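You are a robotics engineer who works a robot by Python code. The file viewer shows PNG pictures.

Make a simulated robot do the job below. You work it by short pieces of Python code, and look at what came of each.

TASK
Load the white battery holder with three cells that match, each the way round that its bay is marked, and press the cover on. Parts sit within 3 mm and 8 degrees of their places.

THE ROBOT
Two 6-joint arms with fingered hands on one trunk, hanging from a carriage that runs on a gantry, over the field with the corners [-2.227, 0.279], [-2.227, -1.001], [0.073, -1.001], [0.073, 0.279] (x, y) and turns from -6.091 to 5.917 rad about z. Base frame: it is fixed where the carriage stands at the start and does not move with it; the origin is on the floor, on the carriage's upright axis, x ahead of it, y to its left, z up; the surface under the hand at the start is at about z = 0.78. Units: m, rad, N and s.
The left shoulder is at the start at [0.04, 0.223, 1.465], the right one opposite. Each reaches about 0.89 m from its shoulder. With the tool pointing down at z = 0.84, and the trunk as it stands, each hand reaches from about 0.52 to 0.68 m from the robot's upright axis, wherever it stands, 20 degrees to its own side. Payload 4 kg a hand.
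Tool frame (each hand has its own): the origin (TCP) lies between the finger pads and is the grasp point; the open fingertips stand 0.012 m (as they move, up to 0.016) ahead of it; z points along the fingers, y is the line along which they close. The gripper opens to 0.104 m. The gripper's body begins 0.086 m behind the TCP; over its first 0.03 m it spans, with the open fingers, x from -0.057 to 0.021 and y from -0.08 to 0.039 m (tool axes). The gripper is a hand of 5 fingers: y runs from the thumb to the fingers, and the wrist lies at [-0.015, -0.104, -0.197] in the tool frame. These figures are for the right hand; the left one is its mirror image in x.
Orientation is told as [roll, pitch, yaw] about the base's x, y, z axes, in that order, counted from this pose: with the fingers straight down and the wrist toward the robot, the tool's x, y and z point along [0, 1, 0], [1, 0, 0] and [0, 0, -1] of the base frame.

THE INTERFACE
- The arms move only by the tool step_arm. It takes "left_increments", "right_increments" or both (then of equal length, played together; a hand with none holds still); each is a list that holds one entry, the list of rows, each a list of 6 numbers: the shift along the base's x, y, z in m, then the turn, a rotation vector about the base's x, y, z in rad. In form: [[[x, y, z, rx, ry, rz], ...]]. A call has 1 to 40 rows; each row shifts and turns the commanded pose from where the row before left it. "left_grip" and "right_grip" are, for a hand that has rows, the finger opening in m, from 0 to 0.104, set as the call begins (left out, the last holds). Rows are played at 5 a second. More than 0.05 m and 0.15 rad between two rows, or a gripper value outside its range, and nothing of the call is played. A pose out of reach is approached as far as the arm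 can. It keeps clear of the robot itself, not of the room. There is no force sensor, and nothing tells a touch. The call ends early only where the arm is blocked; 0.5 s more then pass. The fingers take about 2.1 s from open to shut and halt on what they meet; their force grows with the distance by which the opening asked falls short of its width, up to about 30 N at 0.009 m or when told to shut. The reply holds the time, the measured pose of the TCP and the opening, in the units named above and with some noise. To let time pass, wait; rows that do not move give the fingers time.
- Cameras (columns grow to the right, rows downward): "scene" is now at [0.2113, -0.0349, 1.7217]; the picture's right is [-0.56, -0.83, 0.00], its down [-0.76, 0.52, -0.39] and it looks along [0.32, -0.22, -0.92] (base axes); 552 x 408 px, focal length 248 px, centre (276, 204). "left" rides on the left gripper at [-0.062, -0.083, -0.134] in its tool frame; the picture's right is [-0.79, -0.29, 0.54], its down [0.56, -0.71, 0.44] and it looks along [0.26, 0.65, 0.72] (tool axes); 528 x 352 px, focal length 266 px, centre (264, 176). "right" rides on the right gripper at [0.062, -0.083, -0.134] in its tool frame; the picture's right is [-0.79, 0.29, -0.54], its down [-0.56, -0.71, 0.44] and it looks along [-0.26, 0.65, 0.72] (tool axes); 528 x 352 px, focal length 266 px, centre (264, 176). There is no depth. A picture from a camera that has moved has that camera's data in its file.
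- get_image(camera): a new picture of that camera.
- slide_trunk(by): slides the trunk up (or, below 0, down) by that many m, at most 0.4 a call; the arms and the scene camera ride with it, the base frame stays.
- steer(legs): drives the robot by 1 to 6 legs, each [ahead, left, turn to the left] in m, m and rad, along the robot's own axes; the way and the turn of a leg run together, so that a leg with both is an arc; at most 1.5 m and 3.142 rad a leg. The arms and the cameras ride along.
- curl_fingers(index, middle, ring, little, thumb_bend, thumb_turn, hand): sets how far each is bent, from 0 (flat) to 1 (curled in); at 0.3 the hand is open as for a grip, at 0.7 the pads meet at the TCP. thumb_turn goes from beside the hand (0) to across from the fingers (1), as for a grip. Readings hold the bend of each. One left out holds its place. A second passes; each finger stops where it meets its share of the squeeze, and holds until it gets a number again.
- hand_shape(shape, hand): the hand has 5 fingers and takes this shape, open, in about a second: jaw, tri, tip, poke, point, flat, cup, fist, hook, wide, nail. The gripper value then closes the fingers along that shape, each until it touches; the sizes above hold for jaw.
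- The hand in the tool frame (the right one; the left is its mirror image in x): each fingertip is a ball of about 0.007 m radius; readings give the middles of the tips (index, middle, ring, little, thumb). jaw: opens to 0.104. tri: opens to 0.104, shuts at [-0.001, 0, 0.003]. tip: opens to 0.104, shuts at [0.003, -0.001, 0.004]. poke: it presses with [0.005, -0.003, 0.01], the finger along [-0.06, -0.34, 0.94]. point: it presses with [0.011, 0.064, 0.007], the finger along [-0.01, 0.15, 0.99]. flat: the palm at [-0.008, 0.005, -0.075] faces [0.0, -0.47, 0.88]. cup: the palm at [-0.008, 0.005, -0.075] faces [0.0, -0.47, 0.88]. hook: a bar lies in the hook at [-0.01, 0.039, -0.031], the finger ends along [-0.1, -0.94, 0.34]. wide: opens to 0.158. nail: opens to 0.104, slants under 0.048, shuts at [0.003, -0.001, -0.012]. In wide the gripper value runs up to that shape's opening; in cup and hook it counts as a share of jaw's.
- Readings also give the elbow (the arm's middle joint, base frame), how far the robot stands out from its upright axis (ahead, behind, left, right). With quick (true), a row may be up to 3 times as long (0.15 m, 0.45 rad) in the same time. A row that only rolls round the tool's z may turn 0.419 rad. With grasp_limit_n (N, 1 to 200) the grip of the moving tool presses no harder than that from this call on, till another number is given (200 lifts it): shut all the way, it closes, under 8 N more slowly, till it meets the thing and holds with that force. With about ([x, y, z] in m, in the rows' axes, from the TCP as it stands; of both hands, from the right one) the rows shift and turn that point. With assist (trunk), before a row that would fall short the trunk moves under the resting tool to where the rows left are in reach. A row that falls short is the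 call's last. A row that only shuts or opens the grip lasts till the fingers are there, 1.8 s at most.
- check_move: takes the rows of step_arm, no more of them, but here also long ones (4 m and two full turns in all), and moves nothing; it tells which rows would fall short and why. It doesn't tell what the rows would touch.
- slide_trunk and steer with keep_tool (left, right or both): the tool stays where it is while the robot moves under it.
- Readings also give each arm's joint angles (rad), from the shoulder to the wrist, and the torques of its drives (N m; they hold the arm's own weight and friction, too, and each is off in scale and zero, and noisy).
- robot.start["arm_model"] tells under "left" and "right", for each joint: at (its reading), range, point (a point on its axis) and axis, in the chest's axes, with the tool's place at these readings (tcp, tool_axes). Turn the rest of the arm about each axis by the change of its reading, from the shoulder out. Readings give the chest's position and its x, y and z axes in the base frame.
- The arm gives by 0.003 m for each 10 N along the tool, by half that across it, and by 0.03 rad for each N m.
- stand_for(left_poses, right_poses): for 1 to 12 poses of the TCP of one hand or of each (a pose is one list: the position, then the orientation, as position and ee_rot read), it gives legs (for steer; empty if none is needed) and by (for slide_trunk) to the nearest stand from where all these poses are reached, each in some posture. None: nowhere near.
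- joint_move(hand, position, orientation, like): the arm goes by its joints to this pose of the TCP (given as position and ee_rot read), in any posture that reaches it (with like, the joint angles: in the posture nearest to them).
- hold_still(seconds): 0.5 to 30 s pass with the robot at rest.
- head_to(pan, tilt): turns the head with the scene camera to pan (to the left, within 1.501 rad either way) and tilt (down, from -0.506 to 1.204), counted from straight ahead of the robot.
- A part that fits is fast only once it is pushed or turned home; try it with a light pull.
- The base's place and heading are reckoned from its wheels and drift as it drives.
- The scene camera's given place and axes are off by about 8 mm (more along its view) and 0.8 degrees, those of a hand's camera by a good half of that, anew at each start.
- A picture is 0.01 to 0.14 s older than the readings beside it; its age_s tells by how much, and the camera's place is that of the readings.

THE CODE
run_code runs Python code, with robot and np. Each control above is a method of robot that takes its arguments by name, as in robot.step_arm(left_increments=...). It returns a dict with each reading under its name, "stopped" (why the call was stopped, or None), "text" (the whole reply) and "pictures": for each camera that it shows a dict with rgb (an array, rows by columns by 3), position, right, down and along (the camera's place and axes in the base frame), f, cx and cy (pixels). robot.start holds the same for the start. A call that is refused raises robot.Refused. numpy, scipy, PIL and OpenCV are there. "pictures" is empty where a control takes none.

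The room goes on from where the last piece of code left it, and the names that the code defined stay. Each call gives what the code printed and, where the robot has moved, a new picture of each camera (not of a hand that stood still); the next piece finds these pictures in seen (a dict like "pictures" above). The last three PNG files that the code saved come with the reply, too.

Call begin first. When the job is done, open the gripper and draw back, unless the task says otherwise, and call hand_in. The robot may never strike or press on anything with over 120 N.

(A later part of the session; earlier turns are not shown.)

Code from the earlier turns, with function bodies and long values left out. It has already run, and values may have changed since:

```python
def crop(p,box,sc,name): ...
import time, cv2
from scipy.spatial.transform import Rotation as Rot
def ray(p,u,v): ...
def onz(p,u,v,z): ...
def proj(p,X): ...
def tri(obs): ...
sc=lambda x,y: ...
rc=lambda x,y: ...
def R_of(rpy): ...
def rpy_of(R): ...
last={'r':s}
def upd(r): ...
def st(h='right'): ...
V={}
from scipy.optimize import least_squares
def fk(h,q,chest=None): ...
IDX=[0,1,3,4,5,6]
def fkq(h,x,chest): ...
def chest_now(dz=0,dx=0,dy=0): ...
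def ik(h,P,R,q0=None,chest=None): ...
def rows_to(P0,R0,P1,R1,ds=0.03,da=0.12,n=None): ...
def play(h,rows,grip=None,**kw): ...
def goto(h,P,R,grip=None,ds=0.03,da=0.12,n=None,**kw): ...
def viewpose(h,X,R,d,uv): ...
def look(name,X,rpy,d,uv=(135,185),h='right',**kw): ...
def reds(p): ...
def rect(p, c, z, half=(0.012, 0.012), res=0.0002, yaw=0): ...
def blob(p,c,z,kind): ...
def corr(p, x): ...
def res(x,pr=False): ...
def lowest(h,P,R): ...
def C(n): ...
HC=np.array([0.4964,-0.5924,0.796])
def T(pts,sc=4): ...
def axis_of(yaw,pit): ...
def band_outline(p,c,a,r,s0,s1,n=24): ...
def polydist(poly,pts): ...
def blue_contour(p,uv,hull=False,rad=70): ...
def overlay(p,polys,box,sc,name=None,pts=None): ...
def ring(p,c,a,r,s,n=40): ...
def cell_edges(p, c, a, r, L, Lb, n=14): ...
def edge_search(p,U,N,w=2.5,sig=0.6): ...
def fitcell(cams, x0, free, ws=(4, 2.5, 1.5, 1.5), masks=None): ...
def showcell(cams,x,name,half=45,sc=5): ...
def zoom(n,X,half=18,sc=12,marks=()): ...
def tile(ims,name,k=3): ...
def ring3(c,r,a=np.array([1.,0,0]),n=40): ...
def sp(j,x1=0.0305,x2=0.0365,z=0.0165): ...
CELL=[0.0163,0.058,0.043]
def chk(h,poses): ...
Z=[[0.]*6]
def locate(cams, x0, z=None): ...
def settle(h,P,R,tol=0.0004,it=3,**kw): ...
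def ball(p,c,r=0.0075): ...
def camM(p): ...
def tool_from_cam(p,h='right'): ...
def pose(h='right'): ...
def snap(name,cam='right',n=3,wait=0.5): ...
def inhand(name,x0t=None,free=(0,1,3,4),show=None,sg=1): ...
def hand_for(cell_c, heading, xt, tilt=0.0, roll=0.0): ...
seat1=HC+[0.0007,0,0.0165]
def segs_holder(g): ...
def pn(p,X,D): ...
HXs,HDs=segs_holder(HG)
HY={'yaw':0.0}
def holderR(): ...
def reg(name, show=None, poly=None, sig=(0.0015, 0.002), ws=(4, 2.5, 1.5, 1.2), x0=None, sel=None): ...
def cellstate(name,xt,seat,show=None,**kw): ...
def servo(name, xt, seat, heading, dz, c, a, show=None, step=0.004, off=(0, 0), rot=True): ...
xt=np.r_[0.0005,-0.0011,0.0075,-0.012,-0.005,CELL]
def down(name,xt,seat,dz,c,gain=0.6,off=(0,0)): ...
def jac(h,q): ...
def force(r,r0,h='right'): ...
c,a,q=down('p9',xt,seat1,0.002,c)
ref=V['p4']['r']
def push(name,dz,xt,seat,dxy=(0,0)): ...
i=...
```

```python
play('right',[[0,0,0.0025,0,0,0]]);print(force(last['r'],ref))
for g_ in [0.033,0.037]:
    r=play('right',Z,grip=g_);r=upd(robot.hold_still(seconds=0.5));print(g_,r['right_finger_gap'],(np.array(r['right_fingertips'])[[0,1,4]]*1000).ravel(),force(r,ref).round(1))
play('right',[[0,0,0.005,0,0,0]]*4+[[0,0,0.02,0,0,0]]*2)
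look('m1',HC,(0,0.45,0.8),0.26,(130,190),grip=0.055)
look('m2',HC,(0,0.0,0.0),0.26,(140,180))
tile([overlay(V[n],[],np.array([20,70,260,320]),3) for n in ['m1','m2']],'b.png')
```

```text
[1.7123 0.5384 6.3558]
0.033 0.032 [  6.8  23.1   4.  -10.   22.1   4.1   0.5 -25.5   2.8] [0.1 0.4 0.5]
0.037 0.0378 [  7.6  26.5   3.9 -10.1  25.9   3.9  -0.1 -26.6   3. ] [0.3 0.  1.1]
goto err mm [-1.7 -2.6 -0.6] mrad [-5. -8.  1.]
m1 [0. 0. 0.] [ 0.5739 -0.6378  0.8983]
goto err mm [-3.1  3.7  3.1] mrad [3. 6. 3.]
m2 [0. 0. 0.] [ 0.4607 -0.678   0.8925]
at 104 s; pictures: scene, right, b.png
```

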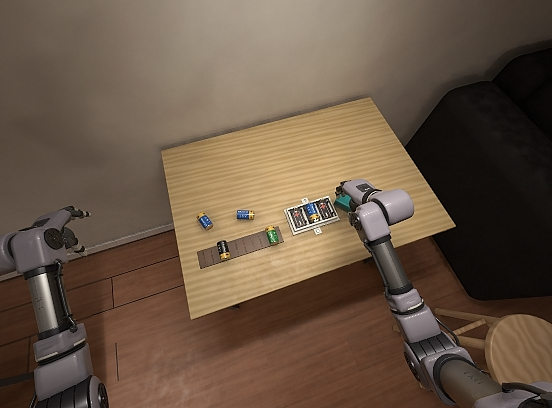

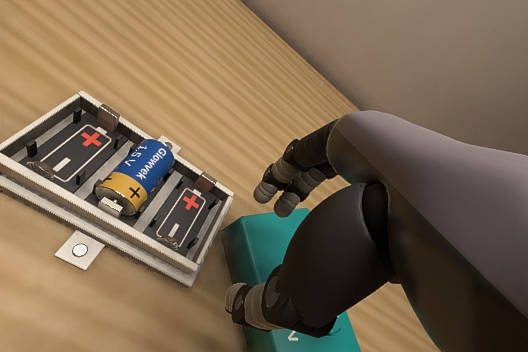

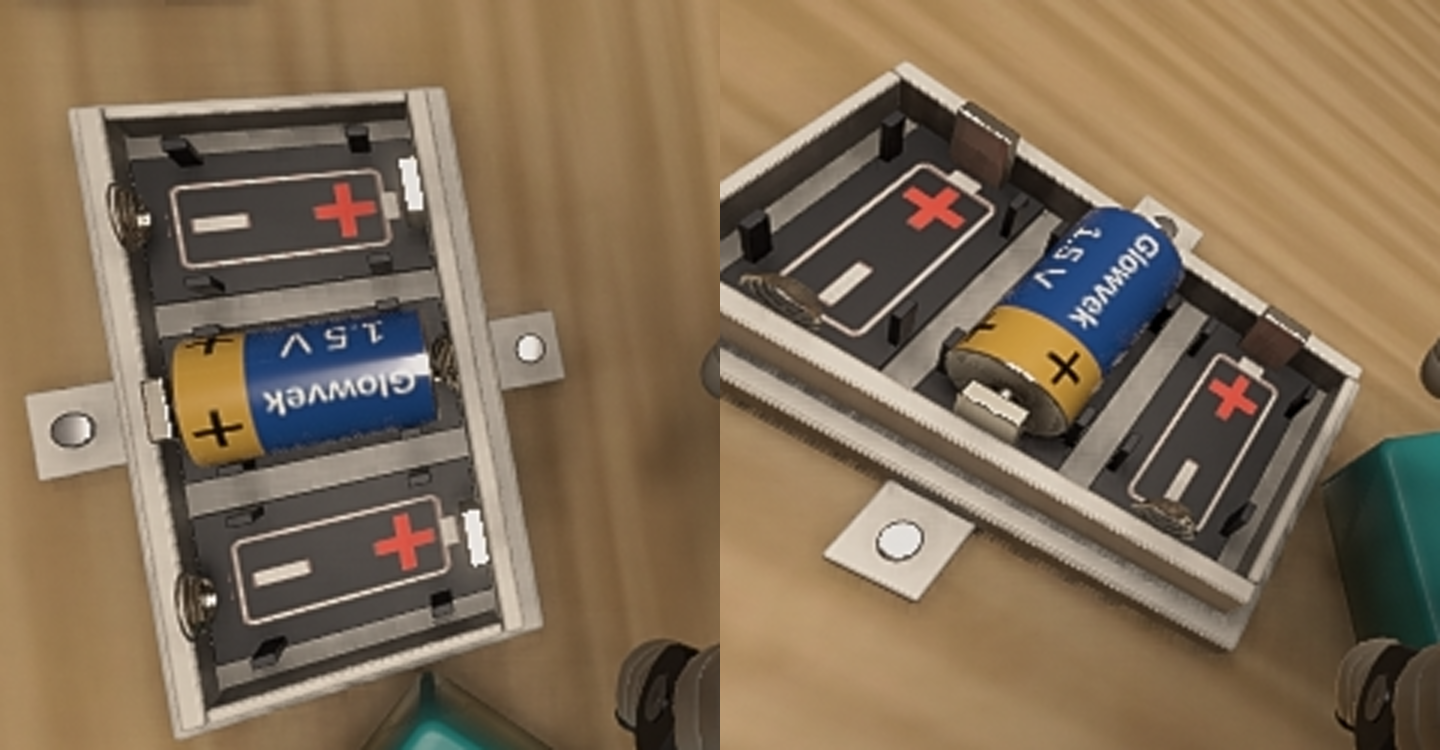

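```python
OPENP=np.array([[222,290],[250,185],[283,150],[335,118],[370,105],[528,140],[528,352],[205,352]],np.float32)[:,None,:]
qs=[reg(n,poly=OPENP) for n in ['m1','m2']]
x,e=fitcell(qs,np.r_[seat1,np.pi,0,CELL],[0,1,2,3,4],ws=(2,1.5,1.2));print((x[:3]-HC)*1000,x[3:5],e,[q['regx']*1000 for q in qs])
showcell(qs,x,'a.png',half=50,sc=6)
x2,e=locate([C(n) for n in ['c2a','c2b','c2c','tri33']],np.r_[0.569,-0.368,0.7955,-1.93,0,CELL]);print(x2,e)
x1,e=locate([C(n) for n in ['c2b']],np.r_[0.592,-0.228,0.7955,0.33,0,CELL]);print(x1,e)
ps=[[*x2[:2],0.803,0,0,x2[3]+np.pi/2],[*x1[:2],0.803,0,0,x1[3]+np.pi/2],[0.4964,-0.6424,0.82,0,0,np.pi/2],[0.4964,-0.5424,0.82,0,0,np.pi/2]]
ps=[list(map(float,p)) for p in ps]
print(robot.stand_for(right_poses=ps)['text'])
print(robot.stand_for(right_poses=[ps[0],ps[2]])['text'])
```

```text
[ 1.1301 -0.075  16.3572] [3.1275 0.0283] 0.246656975164799 [array([-0.1659, -0.8473, -1.1513, -0.1468, -3.409 , -1.2997]), array([ 1.4322,  0.9595,  0.6058,  0.1017,  7.0772, -1.58  ])]
[ 0.568  -0.3687  0.7955 -1.9296  0.      0.0163  0.058   0.043 ] 0.27937282569773564
[ 0.5899 -0.2272  0.7955  0.36    0.      0.0163  0.058   0.043 ] 0.20155550128169206
legs: [[0.0743, 0.0703, 0.0], [0.0, 0.0, 0.262]]
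by: -0.1
legs: [[0.0, 0.0, 0.262]]
by: -0.1
at 104 s; pictures: scene, a.png
```

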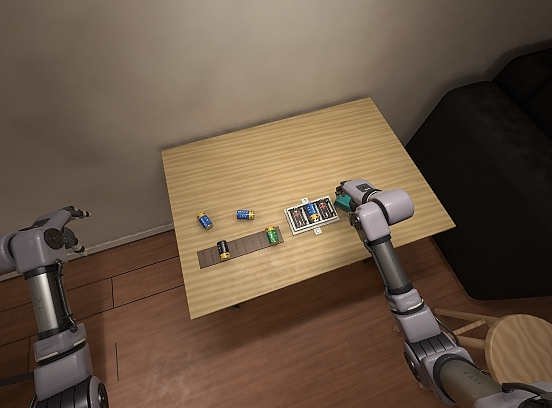

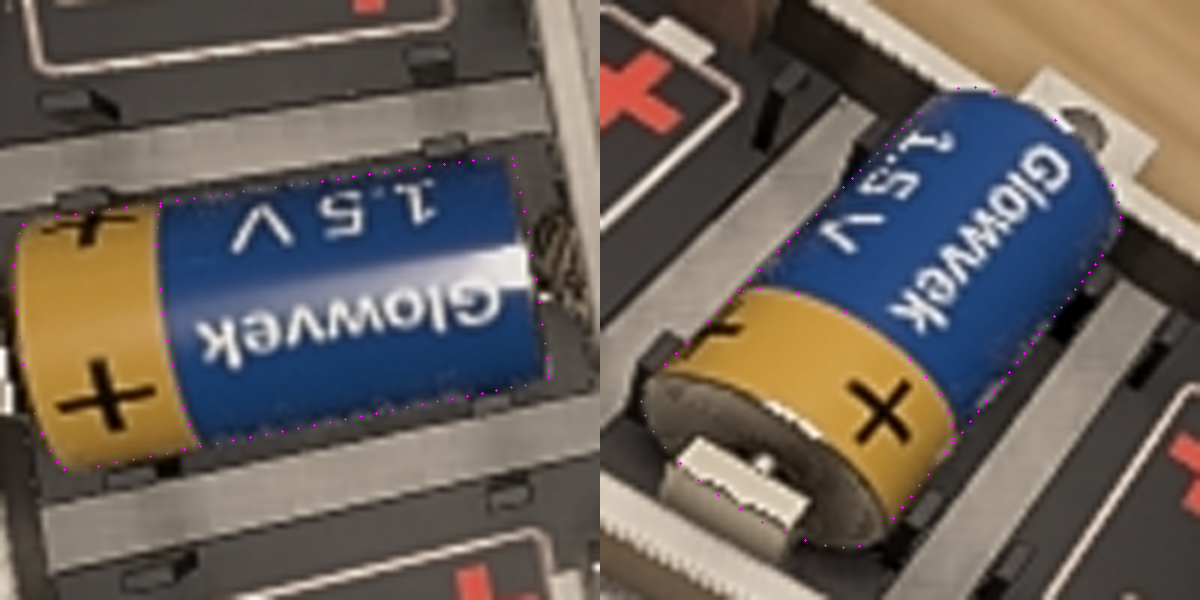

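```python
def chest_at(x,y,th,dz=0):
    return (np.array([x,y,last['r']['chest position'][2]+dz]),Rot.from_euler('z',th).as_matrix().T)
tests=ps+[[*x1[:2],0.88,0,0,x1[3]+np.pi/2],[*x2[:2],0.88,0,0,x2[3]+np.pi/2],[0.4964,-0.6424,0.89,0,0,np.pi/2]]
for b in [(0.05,-0.15,0,0),(0.05,-0.15,0,-0.05),(0.05,-0.17,0,-0.03),(0.05,-0.19,0,-0.03)]:
    print(b)
    for p_ in tests:
        q,e,m=ik('right',np.array(p_[:3]),R_of(p_[3:]),[0.4,0.1,0,1.2,0.4,-1.3,-p_[5]],chest_at(*b));print('   ',round(e,4),q[IDX].round(2))
```

```text
(0.05, -0.15, 0, 0)
    0.0 [ 0.11 -0.2   1.39 -0.5  -0.92  0.5 ]
    0.0 [ 0.86 -0.16  0.36  0.53 -1.42 -1.93]
    0.0 [ 0.64  0.56  0.59  1.03 -1.65 -2.09]
    0.0 [ 0.33  0.48  1.19  1.09 -1.67 -1.72]
    0.0 [ 0.67 -0.19  0.97  0.49 -1.79 -1.72]
    0.0 [ 0.12 -0.25  1.64 -0.48 -1.14  0.37]
    0.0 [ 0.46  0.67  1.06  1.22 -1.79 -1.8 ]
(0.05, -0.15, 0, -0.05)
    0.0 [ 0.11 -0.23  1.56 -0.48 -1.07  0.41]
    0.0 [ 0.69 -0.18  0.85  0.49 -1.7  -1.78]
    0.0 [ 0.48  0.64  0.97  1.18 -1.76 -1.86]
    0.0 [ 0.3   0.54  1.38  1.17 -1.73 -1.57]
    0.0 [ 0.67 -0.2   1.15  0.5  -1.93 -1.64]
    0.0 [ 0.15 -0.28  1.76 -0.48 -1.29  0.3 ]
    0.0 [ 0.42  0.75  1.23  1.34 -1.84 -1.66]
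(0.05, -0.17, 0, -0.03)
    0.0 [ 0.1  -0.27  1.48 -0.54 -0.99  0.46]
    0.0 [ 0.74 -0.21  0.69  0.48 -1.59 -1.81]
    0.0 [ 0.45  0.6   0.99  1.15 -1.73 -1.85]
    0.0 [ 0.29  0.48  1.36  1.12 -1.71 -1.59]
    0.0 [ 0.67 -0.24  1.06  0.47 -1.85 -1.66]
    0.0 [ 0.14 -0.33  1.69 -0.54 -1.21  0.33]
    0.0 [ 0.39  0.71  1.26  1.31 -1.81 -1.64]
(0.05, -0.19, 0, -0.03)
    0.0 [ 0.11 -0.32  1.46 -0.6  -0.98  0.48]
    0.0 [ 0.76 -0.24  0.65  0.46 -1.55 -1.79]
    0.0 [ 0.4   0.59  1.09  1.16 -1.72 -1.79]
    0.0 [ 0.27  0.45  1.41  1.09 -1.71 -1.55]
    0.0 [ 0.68 -0.27  1.03  0.44 -1.83 -1.65]
    0.0 [ 0.13 -0.38  1.67 -0.6  -1.19  0.34]
    0.0 [ 0.35  0.69  1.34  1.31 -1.8  -1.59]
at 104 s; pictures: none, as the robot has not moved
```

```python
goto('right',[0.47,-0.68,0.96],R_of([0,0.1,0.3]))
r=upd(robot.steer(legs=[[0.045,0.215,0.015]]));print(r['robot x, y, heading'],r['chest position'])
r=upd(robot.slide_trunk(by=-0.03));st()
for p_ in ps:
    chk('right',[(np.array(p_[:3])+[0,0,0.08],R_of(p_[3:])),(p_[:3],R_of(p_[3:]))])
```

```text
goto err mm [-0.4 -2.4 -4. ] mrad [ 0.  1. -4.]
[0.045, -0.1278, -0.002] [0.0447, -0.1274, 1.3649]
right pos [0.5236, -0.4609, 0.9347] rot [0.002, 0.098, 0.313] gap 0.0541 q [0.12, 0.368, 0.0, 1.983, 0.501, -1.529, -0.134] t 107.8
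right hand would fall short: row 1 (row 1: the arm would meet the robot's body; short by 0.003 m and 0.017 rad; another posture of the arm reaches the last pose; with assist the robot looks for a place from which the rows are in reach)
right fingertips at the last pose, as now bent (base frame): [[0.605, -0.372, 0.799], [0.598, -0.39, 0.799], [0.554, -0.39, 0.859], [0.545, -0.404, 0.865], [0.535, -0.356, 0.8]]
every row is in reach
right fingertips at the last pose, as now bent (base frame): [[0.57, -0.197, 0.799], [0.588, -0.191, 0.799], [0.618, -0.224, 0.859], [0.634, -0.221, 0.865], [0.604, -0.261, 0.8]]
every row is in reach
right fingertips at the last pose, as now bent (base frame): [[0.489, -0.607, 0.816], [0.508, -0.607, 0.816], [0.523, -0.649, 0.876], [0.539, -0.652, 0.882], [0.498, -0.678, 0.817]]
every row is in reach
right fingertips at the last pose, as now bent (base frame): [[0.489, -0.507, 0.816], [0.508, -0.507, 0.816], [0.523, -0.549, 0.876], [0.539, -0.552, 0.882], [0.498, -0.578, 0.817]]
at 108 s; pictures: scene, right, left
```

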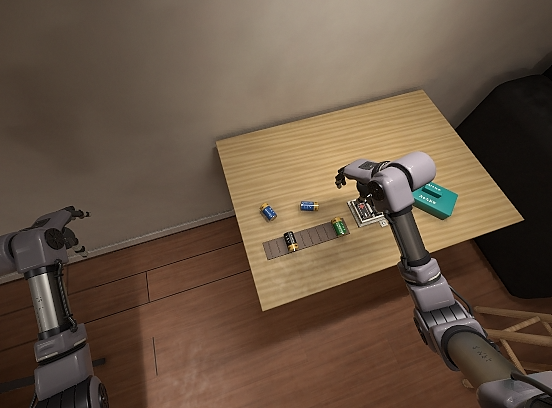

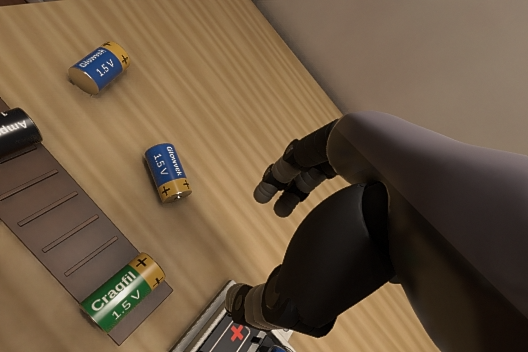

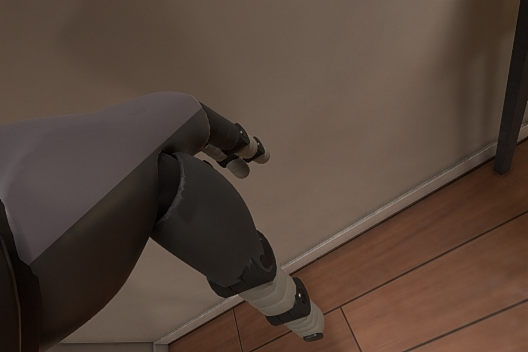

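```python
snap('n0')
look('n1',HC,(0,0.3,0.8),0.27,(130,190))
look('n2',HC,(0,0.1,0.0),0.28,(140,180))
def reholder(ns,poly=OPENP):
    global HC
    # coarse: red crosses of the outer bays
    ds=[]
    for n in ns:
        p=C(n)
        for u,v,ar in reds(p):
            X=onz(p,u,v,HC[2]);cand=HC+np.array([[.015,.05,0],[.015,-.05,0]])@holderR().T
            d=X-cand;i=np.linalg.norm(d,axis=1).argmin();ds.append(d[i])
    print('coarse',np.array(ds)*1000)
    x=np.r_[HC+(np.median(ds,0) if ds else 0),HY['yaw']]
    return refine_holder(ns,x,poly)
def refine_holder(ns,x,poly=OPENP,ws=(4,2.5,1.5,1.2),sel=slice(None)):
    global HC
    x=np.array(x);z0=x[2]
    def XD(x):
        Rh=Rot.from_euler('z',x[3]).as_matrix();return HXs[sel]@Rh.T+x[:3],HDs[sel]@Rh.T
    for w in ws:
        X,D=XD(x);T_=[]
        for n in ns:
            p=C(n);U,N=pn(p,X,D);Q,ok=edge_search(p,U,N,w);ok&=np.array([cv2.pointPolygonTest(poly,(float(u),float(v)),True)<-2 for u,v in U]);T_.append((p,Q,N,ok))
        f=lambda x:np.concatenate([((proj(p,XD(x)[0])-Q)*N).sum(1)[ok] for p,Q,N,ok in T_]+[[(x[2]-z0)*3000]])
        o=least_squares(f,x,x_scale=[.001,.001,.001,.01],loss='cauchy',f_scale=0.6);x=o.x
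    print('holder',x,np.median(np.abs(o.fun)));HC=x[:3].copy();HY['yaw']=x[3]
reholder(['n1','n2'])
for n in ['n1','n2']: q=reg(n,n+'.png',poly=OPENP);print(q['regx']*1000,q['regerr'])
```

```text
goto err mm [0.3 2.3 1.5] mrad [1. 5. 1.]
n1 [0. 0. 0.] [ 0.5629 -0.6505  0.9103]
goto err mm [-3.2 -0.4 -1.6] mrad [ 0. -1. -5.]
n2 [0. 0. 0.] [ 0.4632 -0.6798  0.9142]
coarse [[-0.9084 -1.248   0.    ]
 [-0.8179 -1.1591  0.    ]
 [ 0.8393  0.9603  0.    ]
 [ 0.8064  0.9434  0.    ]]
holder [ 0.4958 -0.5935  0.7949  0.0015] 0.20399424065609312
[-0.585   0.0018  0.095  -0.2304 -2.235   0.1835] (0.1693404073269888, 303)
[-1.2489  0.1579 -0.4002 -8.0508  1.185  -0.4678] (0.15680480389916274, 286)
at 115 s; pictures: scene, right, n1.png, n2.png
```

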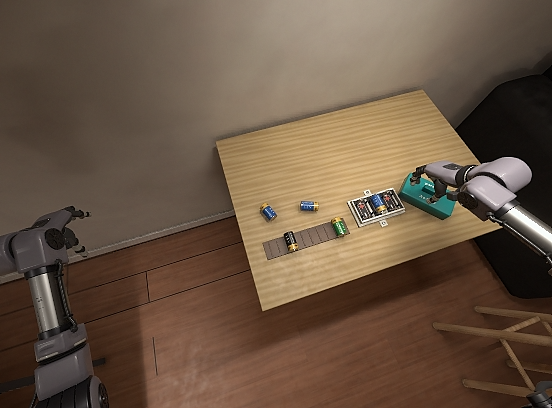

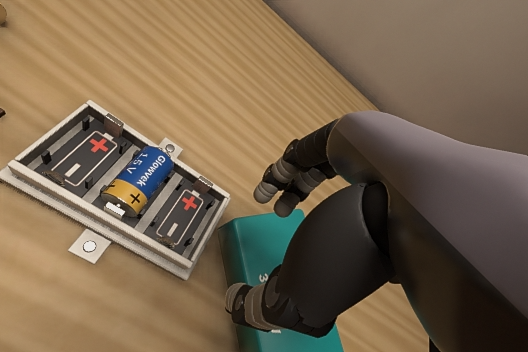

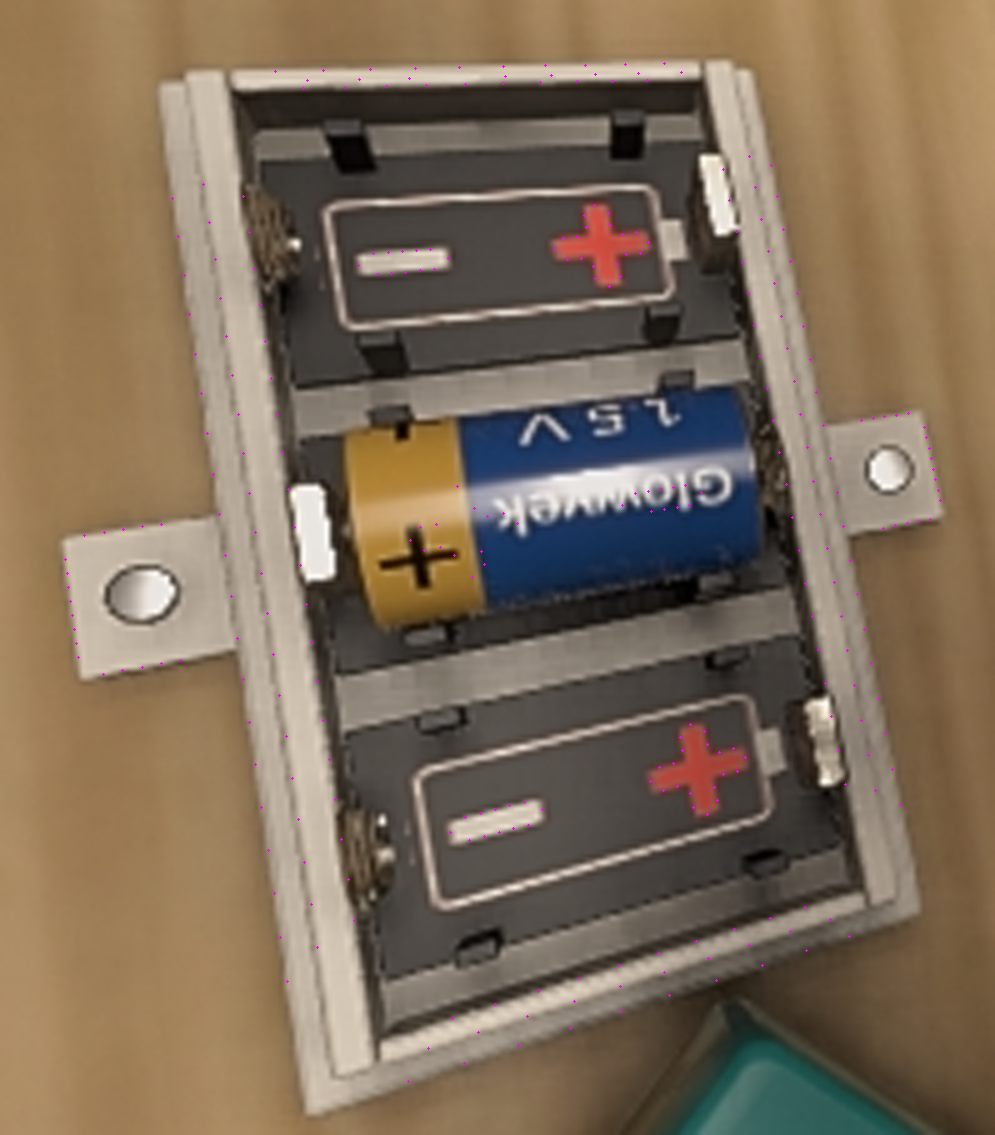

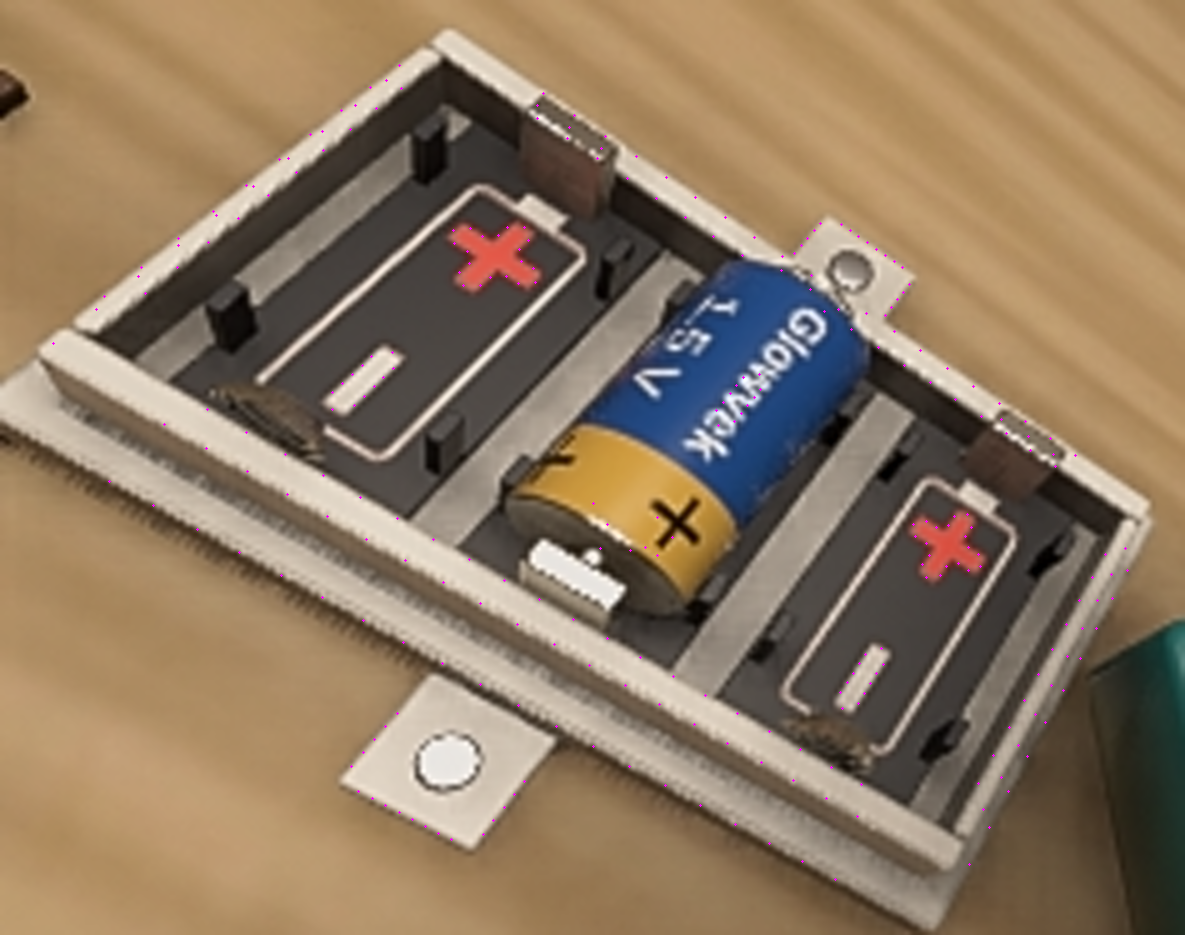

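```python
x2,e=locate([C('n0')],x2,z=0.7950);print(x2,e)
x1,e=locate([C('n0')],x1,z=0.7950);print(x1,e)
goto('right',[0.56,-0.45,0.91],R_of([0,0.0,0.0]),grip=0.055)
Rg=R_of([0,0,x2[3]+np.pi/2])
goto('right',x2[:3]+[0,0,0.05],Rg,ds=0.02)
snap('g2');p=C('g2')
x,e=locate([p],x2,z=0.7950);print(x,e)
showcell([p,C('n0')],x,'a.png')
```

```text
[ 0.567  -0.3692  0.795  -1.9306  0.      0.0163  0.058   0.043 ] 0.17896191098767553
[ 0.5897 -0.2277  0.795   0.3512  0.      0.0163  0.058   0.043 ] 0.232477630322165
goto err mm [ 5.6  1.7 -1.2] mrad [ 3. -4. -1.]
goto err mm [-2.5 -3.5  2.1] mrad [-5.  7.  5.]
[ 0.5706 -0.3713  0.795  -1.7452  0.      0.0163  0.058   0.043 ] 0.37304977738894907
at 119 s; pictures: scene, right, a.png
```

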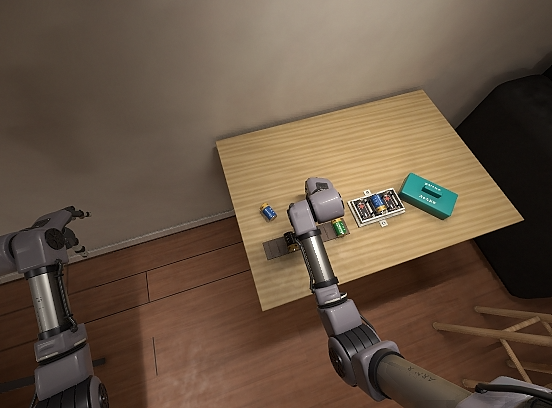

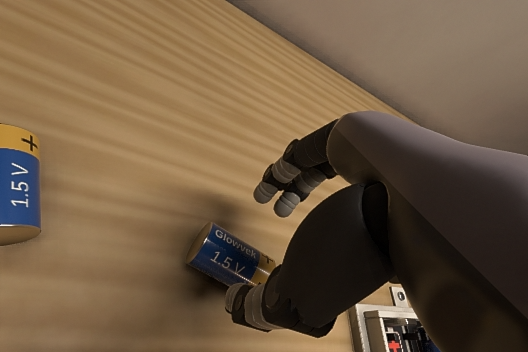

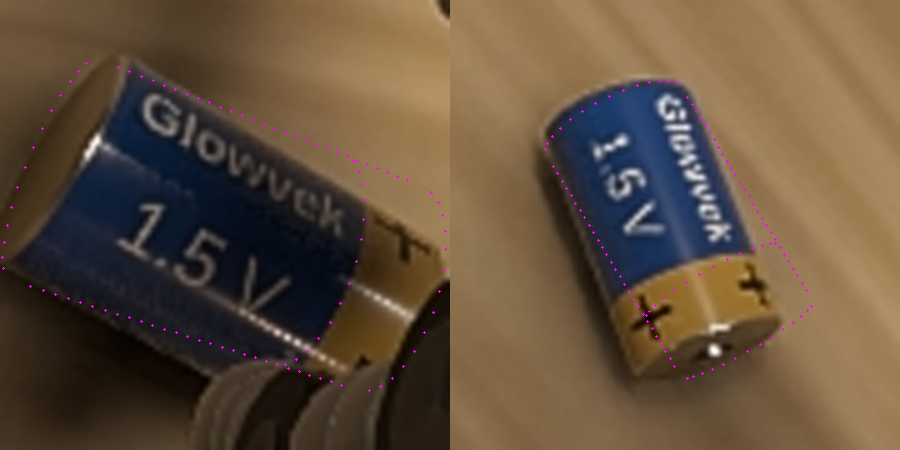

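```python
TH_OPEN=np.array([[222,300],[224,286],[240,280],[264,280],[272,266],[281,262],[290,230],[310,203],[340,187],[400,180],[400,352],[230,352]],np.float32)[:,None,:]
mk=lambda poly:(lambda U:np.array([cv2.pointPolygonTest(poly,(float(u),float(v)),True)<-2 for u,v in U]))
x,e=fitcell([p],x2,[0,1,3],ws=(3,2,1.5,1.2),masks=[mk(TH_OPEN)]);print(x,e)
showcell([p,C('n0')],x,'a.png');x2b=x
```

```text
[ 0.5676 -0.37    0.795  -1.9063  0.      0.0163  0.058   0.043 ] 0.16863260859705925
at 119 s; pictures: a.png
```

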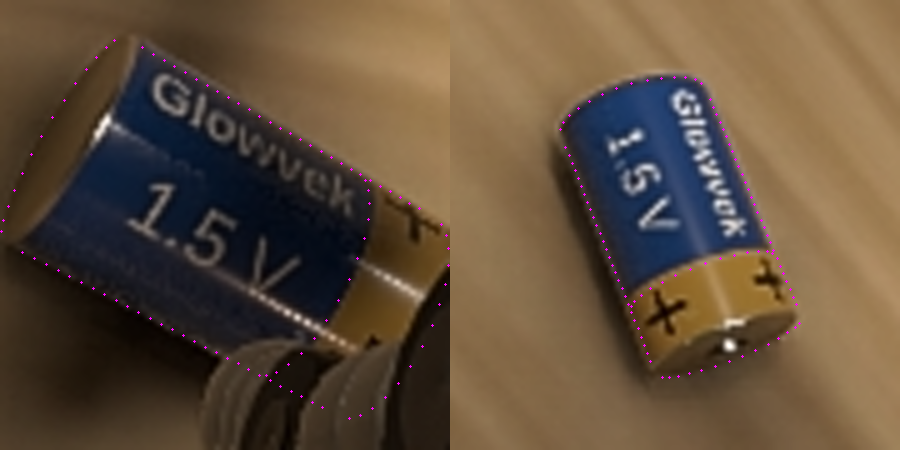

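```python
cg=np.array([0.5674,-0.3697,0.7953]);Rg=R_of([0,0,-1.922+np.pi/2]);Pg=cg+[0,0,0.009]+Rg@[0.0,0.0005,0]
goto('right',Pg+[0,0,0.02],Rg,ds=0.01)
goto('right',Pg,Rg,ds=0.007)
snap('g2b');p=C('g2b')
x,e=fitcell([p],x2b,[0,1,3],ws=(3,2,1.5,1.2),masks=[mk(TH_OPEN)]);print(x,e,'in tool',p['R'].T@(x[:3]-p['P']),p['P'],last['r']['right_position'])
showcell([p],x,'a.png',half=60)
```

```text
goto err mm [-1.1  0.8  1.6] mrad [ 3.  3. -1.]
goto err mm [ 0.1 -0.4 -1.8] mrad [ 1. -4. -0.]
[ 0.5682 -0.3704  0.795  -1.9103  0.      0.0163  0.058   0.043 ] 0.22078050441921404 in tool [-0.0009  0.0012  0.011 ] [ 0.5674 -0.3691  0.806 ] [0.5662, -0.3666, 0.8063]
at 121 s; pictures: scene, right, a.png
```

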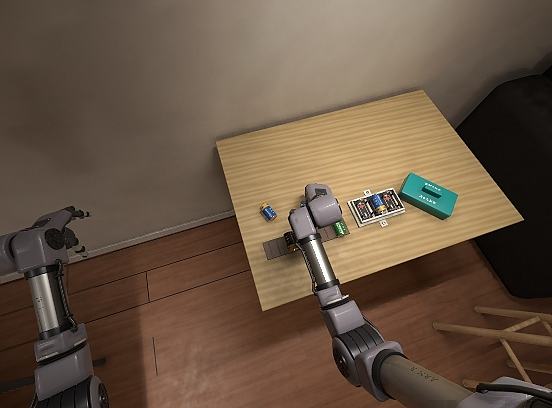

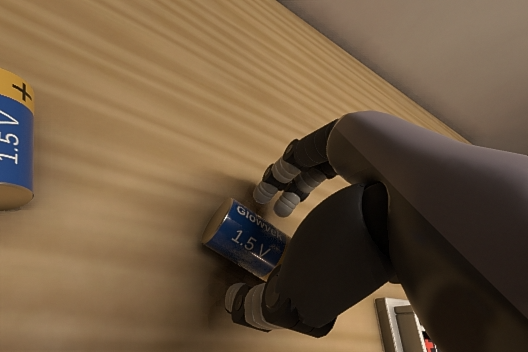

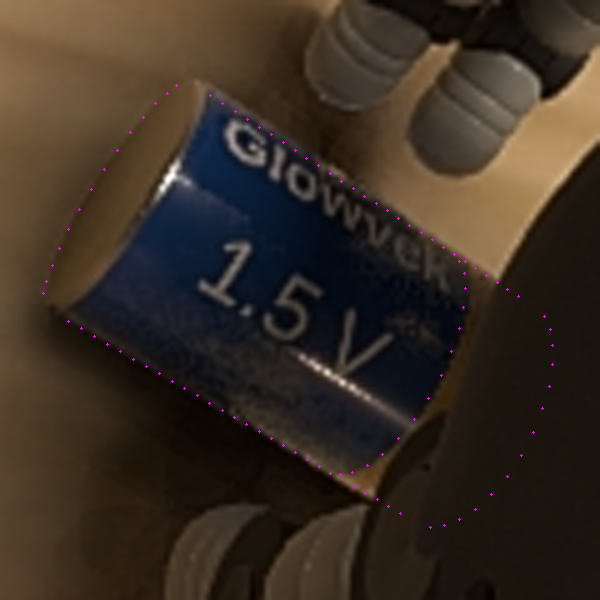

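```python
play('right',[[0.0007,-0.0003,-0.0022,0,0,0]])
snap('g2c');print(V['g2c']['P'],last['r']['right_position'],fk('right',last['r']['right_joint angles'])[0])
r=play('right',Z,grip=0.040)
r=play('right',Z,grip=0.0,grasp_limit_n=10)
r=upd(robot.hold_still(seconds=1.0))
print(r['right_finger_gap'],(np.array(r['right_fingertips'])[[0,1,4]]*1000).ravel())
snap('i2a');zt=V['i2a']['P'][2]-0.7953;print(zt)
xa,e=inhand('i2a',np.r_[-0.0005,-0.001,zt,np.pi,0,CELL],free=(0,1,3),show='a.png');print(xa,e)
r=play('right',[[0,0,0.005,0,0,0]]*4)
snap('i2b');xb,e=inhand('i2b',xa,free=(0,1,3),show='b.png');print(xb,e)
r=last['r'];print(r['right_finger_gap'],(np.array(r['right_fingertips'])[[0,1,4]]*1000).ravel())
```

```text
[ 0.5688 -0.3687  0.8042] [0.5682, -0.3694, 0.8043] [ 0.5691 -0.3694  0.8057]
0.0272 [  7.7  20.    3.8 -10.3  19.5   4.5   0.1 -21.5   2.8]
0.008964104566798414
[-0.0009 -0.0007  0.009   3.1305  0.      0.0163  0.058   0.043 ] 0.12676280574032114
[-0.0007 -0.0002  0.009   3.1285  0.      0.0163  0.058   0.043 ] 0.21764107204839156
0.0274 [  7.7  20.    3.8 -10.3  19.5   4.5   0.1 -21.5   2.8]
at 128 s; pictures: scene, right, a.png, b.png
```

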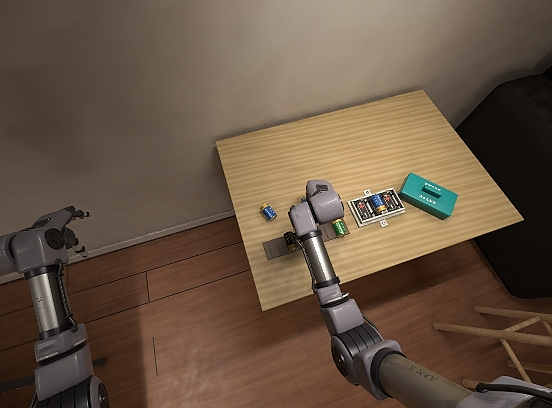

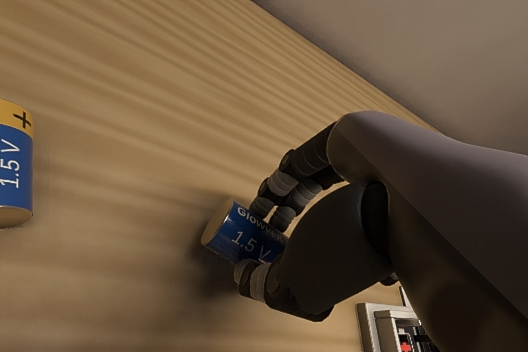

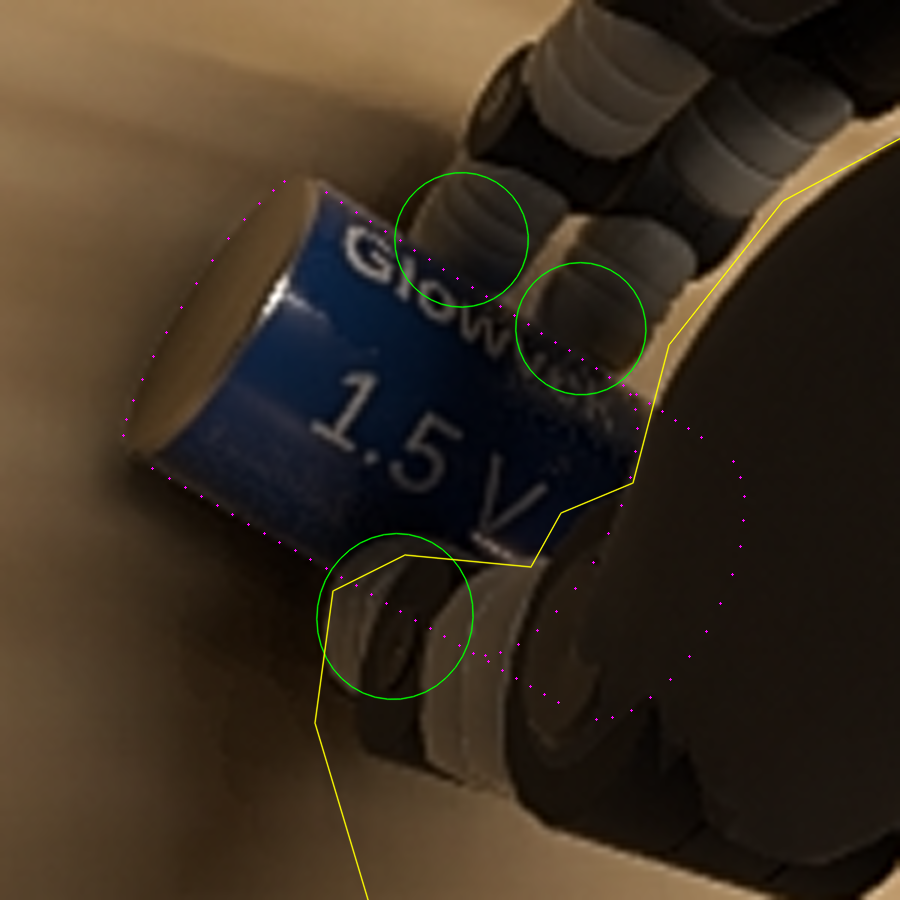

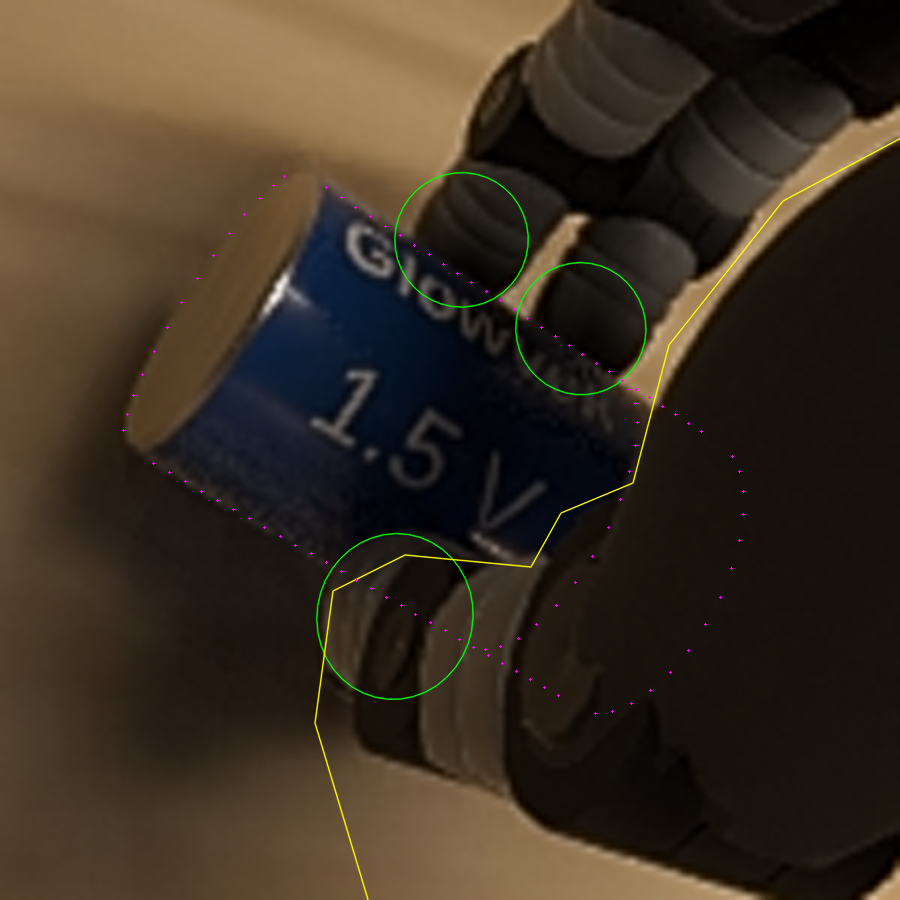

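```python
xt=np.r_[-0.0007,-0.0004,0.009,np.pi-0.012,0,CELL]
seat2=HC+holderR()@[-0.0011,-0.05,0.0165]
play('right',[[0,0,0.012,0,0,0]]*2+[[0,-0.012,0.012,0,0,0.05]]*4)
P,R=hand_for(seat2+[0,0,0.085],HY['yaw'],xt);print(P,rpy_of(R))
goto('right',P,R,da=0.1)
P,R=hand_for(seat2+[0,0,0.045],HY['yaw'],xt)
goto('right',P,R,ds=0.01)
snap('q1');x,e=inhand('q1',xt,free=(0,1,3),show='a.png');print(x,e);st()
c,a,q=cellstate('q1',xt,seat2,'b.png')
```

```text
[ 0.494  -0.6431  0.9054] [0.     0.     1.5603]
goto err mm [1.6 1.2 3. ] mrad [-8. -6. -7.]
goto err mm [ 0.7 -1.5 -2.5] mrad [2. 5. 1.]
[-0.0008 -0.0015  0.009   3.1383  0.      0.0163  0.058   0.043 ] 0.16321882314569996
right pos [0.4938, -0.6408, 0.8664] rot [-0.004, 0.002, 1.56] gap 0.0268 q [0.536, 0.681, 0.0, 0.935, 1.183, -1.801, -1.869] t 135.6
q1 reg [-1.1 -0.8 -2.2  0.7  1.  -1.5] (0.17063686165402206, 154) | cell-seat mm [-1.6 -0.1 45.5] axis [ 1.    -0.004  0.004]
at 136 s; pictures: scene, right, a.png, b.png
```

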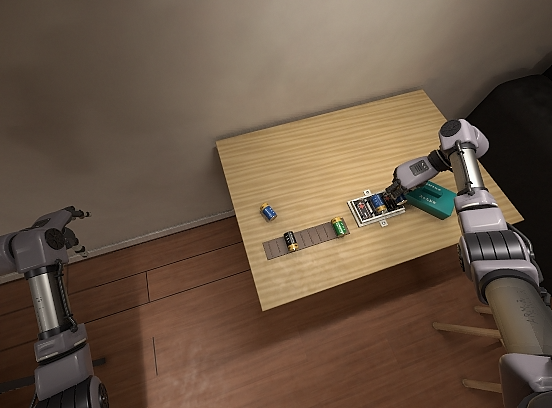

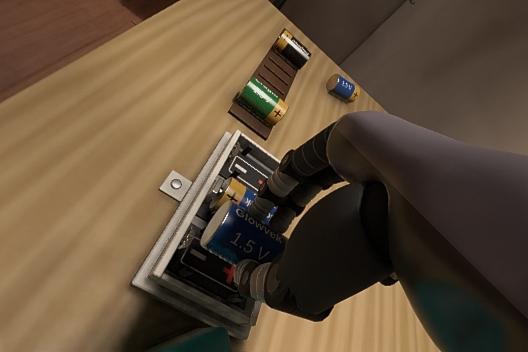

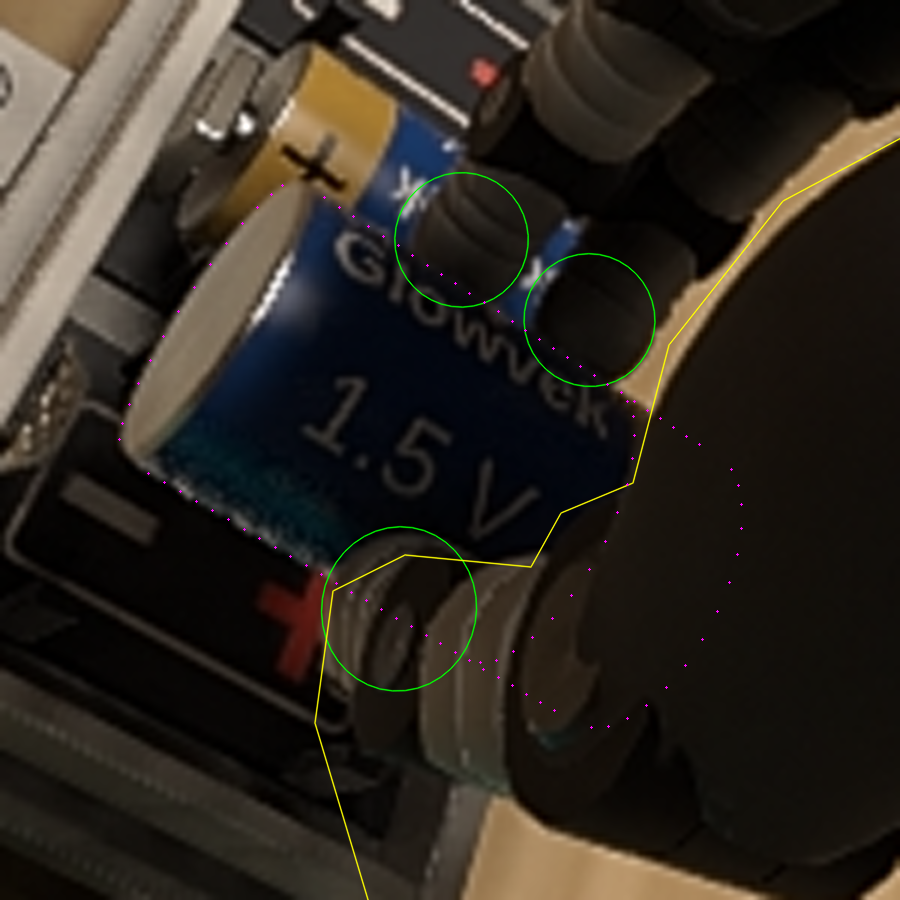

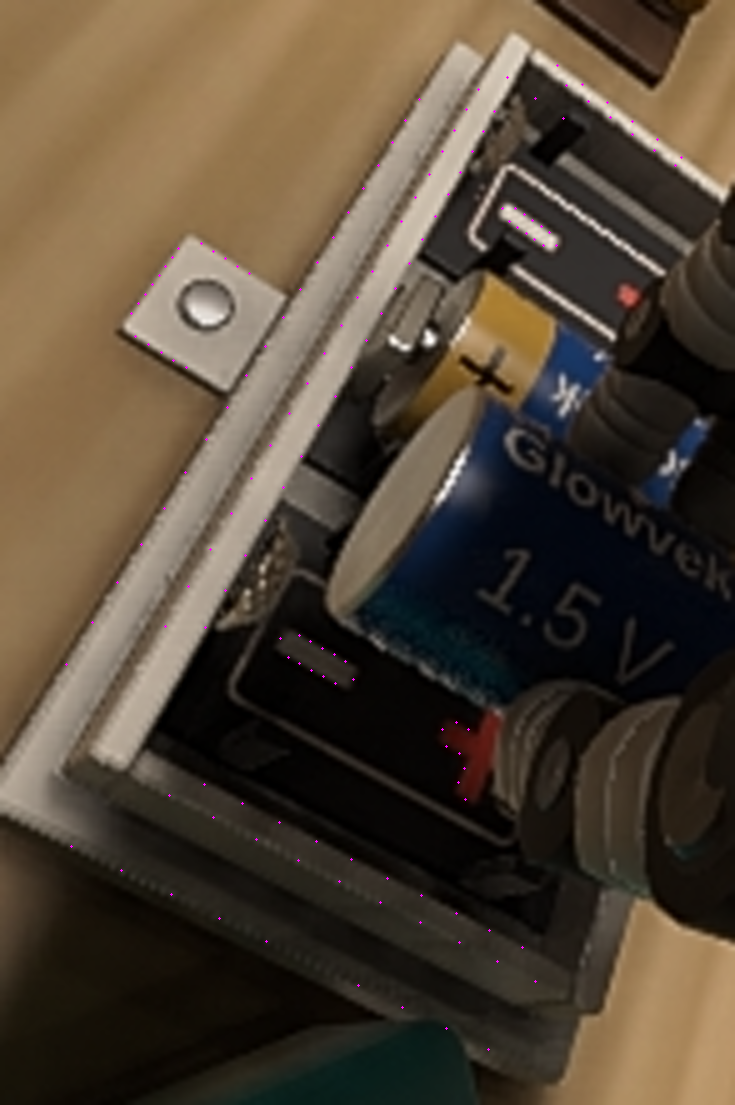

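```python
xt[1]=-0.0005
x,e=inhand('q1',xt,free=(0,2,3));print(x,e)
xt[0]=x[0];xt[2]=x[2];xt[3]=np.pi-0.008
c,a,q=cellstate('q1',xt,seat2)
def down(name,seat,dz,c,gain=0.6,off=(0,0),n=2,upd_xt=True,F=True):
    d=seat+[off[0],off[1],dz]-c;d[:2]*=gain
    play('right',[list(map(float,[*(d/n),0,0,0]))]*n)
    snap(name,wait=0.5)
    x,e=inhand(name,xt,free=(0,2,3))
    if upd_xt: xt[0]=0.5*(xt[0]+x[0]);xt[2]=0.3*xt[2]+0.7*x[2]
    print('   cmd',(d*1000).round(1),'inhand',x[:4],round(e,2),'gap',last['r']['right_finger_gap'],'F',force(last['r'],ref).round(1),(np.array(last['r']['right_fingertips'])[[0,1,4],1:]*1000).ravel())
    return cellstate(name,xt,seat)
ref=V['q1']['r']
c,a,q=down('q2',seat2,0.027,c,gain=0.8,n=4);ref=V['q2']['r']
tile([overlay(V[n],[],np.array([160,170,300,310]),5) for n in ['q1','q2']],'b.png')
```

```text
[-0.0012 -0.0005  0.0109  3.1263  0.      0.0163  0.058   0.043 ] 0.11621677323523963
q1 reg [-1.1 -0.8 -2.2  0.7  1.  -1.5] (0.17063686165402206, 154) | cell-seat mm [-1.1 -0.2 43.6] axis [ 1.    -0.008  0.004]
   cmd [  0.9   0.2 -16.6] inhand [-0.0013 -0.0005  0.0109  3.1257] 0.15 gap 0.0268 F [-0.  -0.  -0.3] [ 20.    3.8  19.9   2.7 -20.4   3.4]
q2 reg [-0.5 -1.3 -1.   0.2  2.6 -1.2] (0.18957737372488456, 139) | cell-seat mm [ 0.3 -0.2 28.1] axis [ 1.    -0.007  0.002]
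at 137 s; pictures: scene, right, b.png
```

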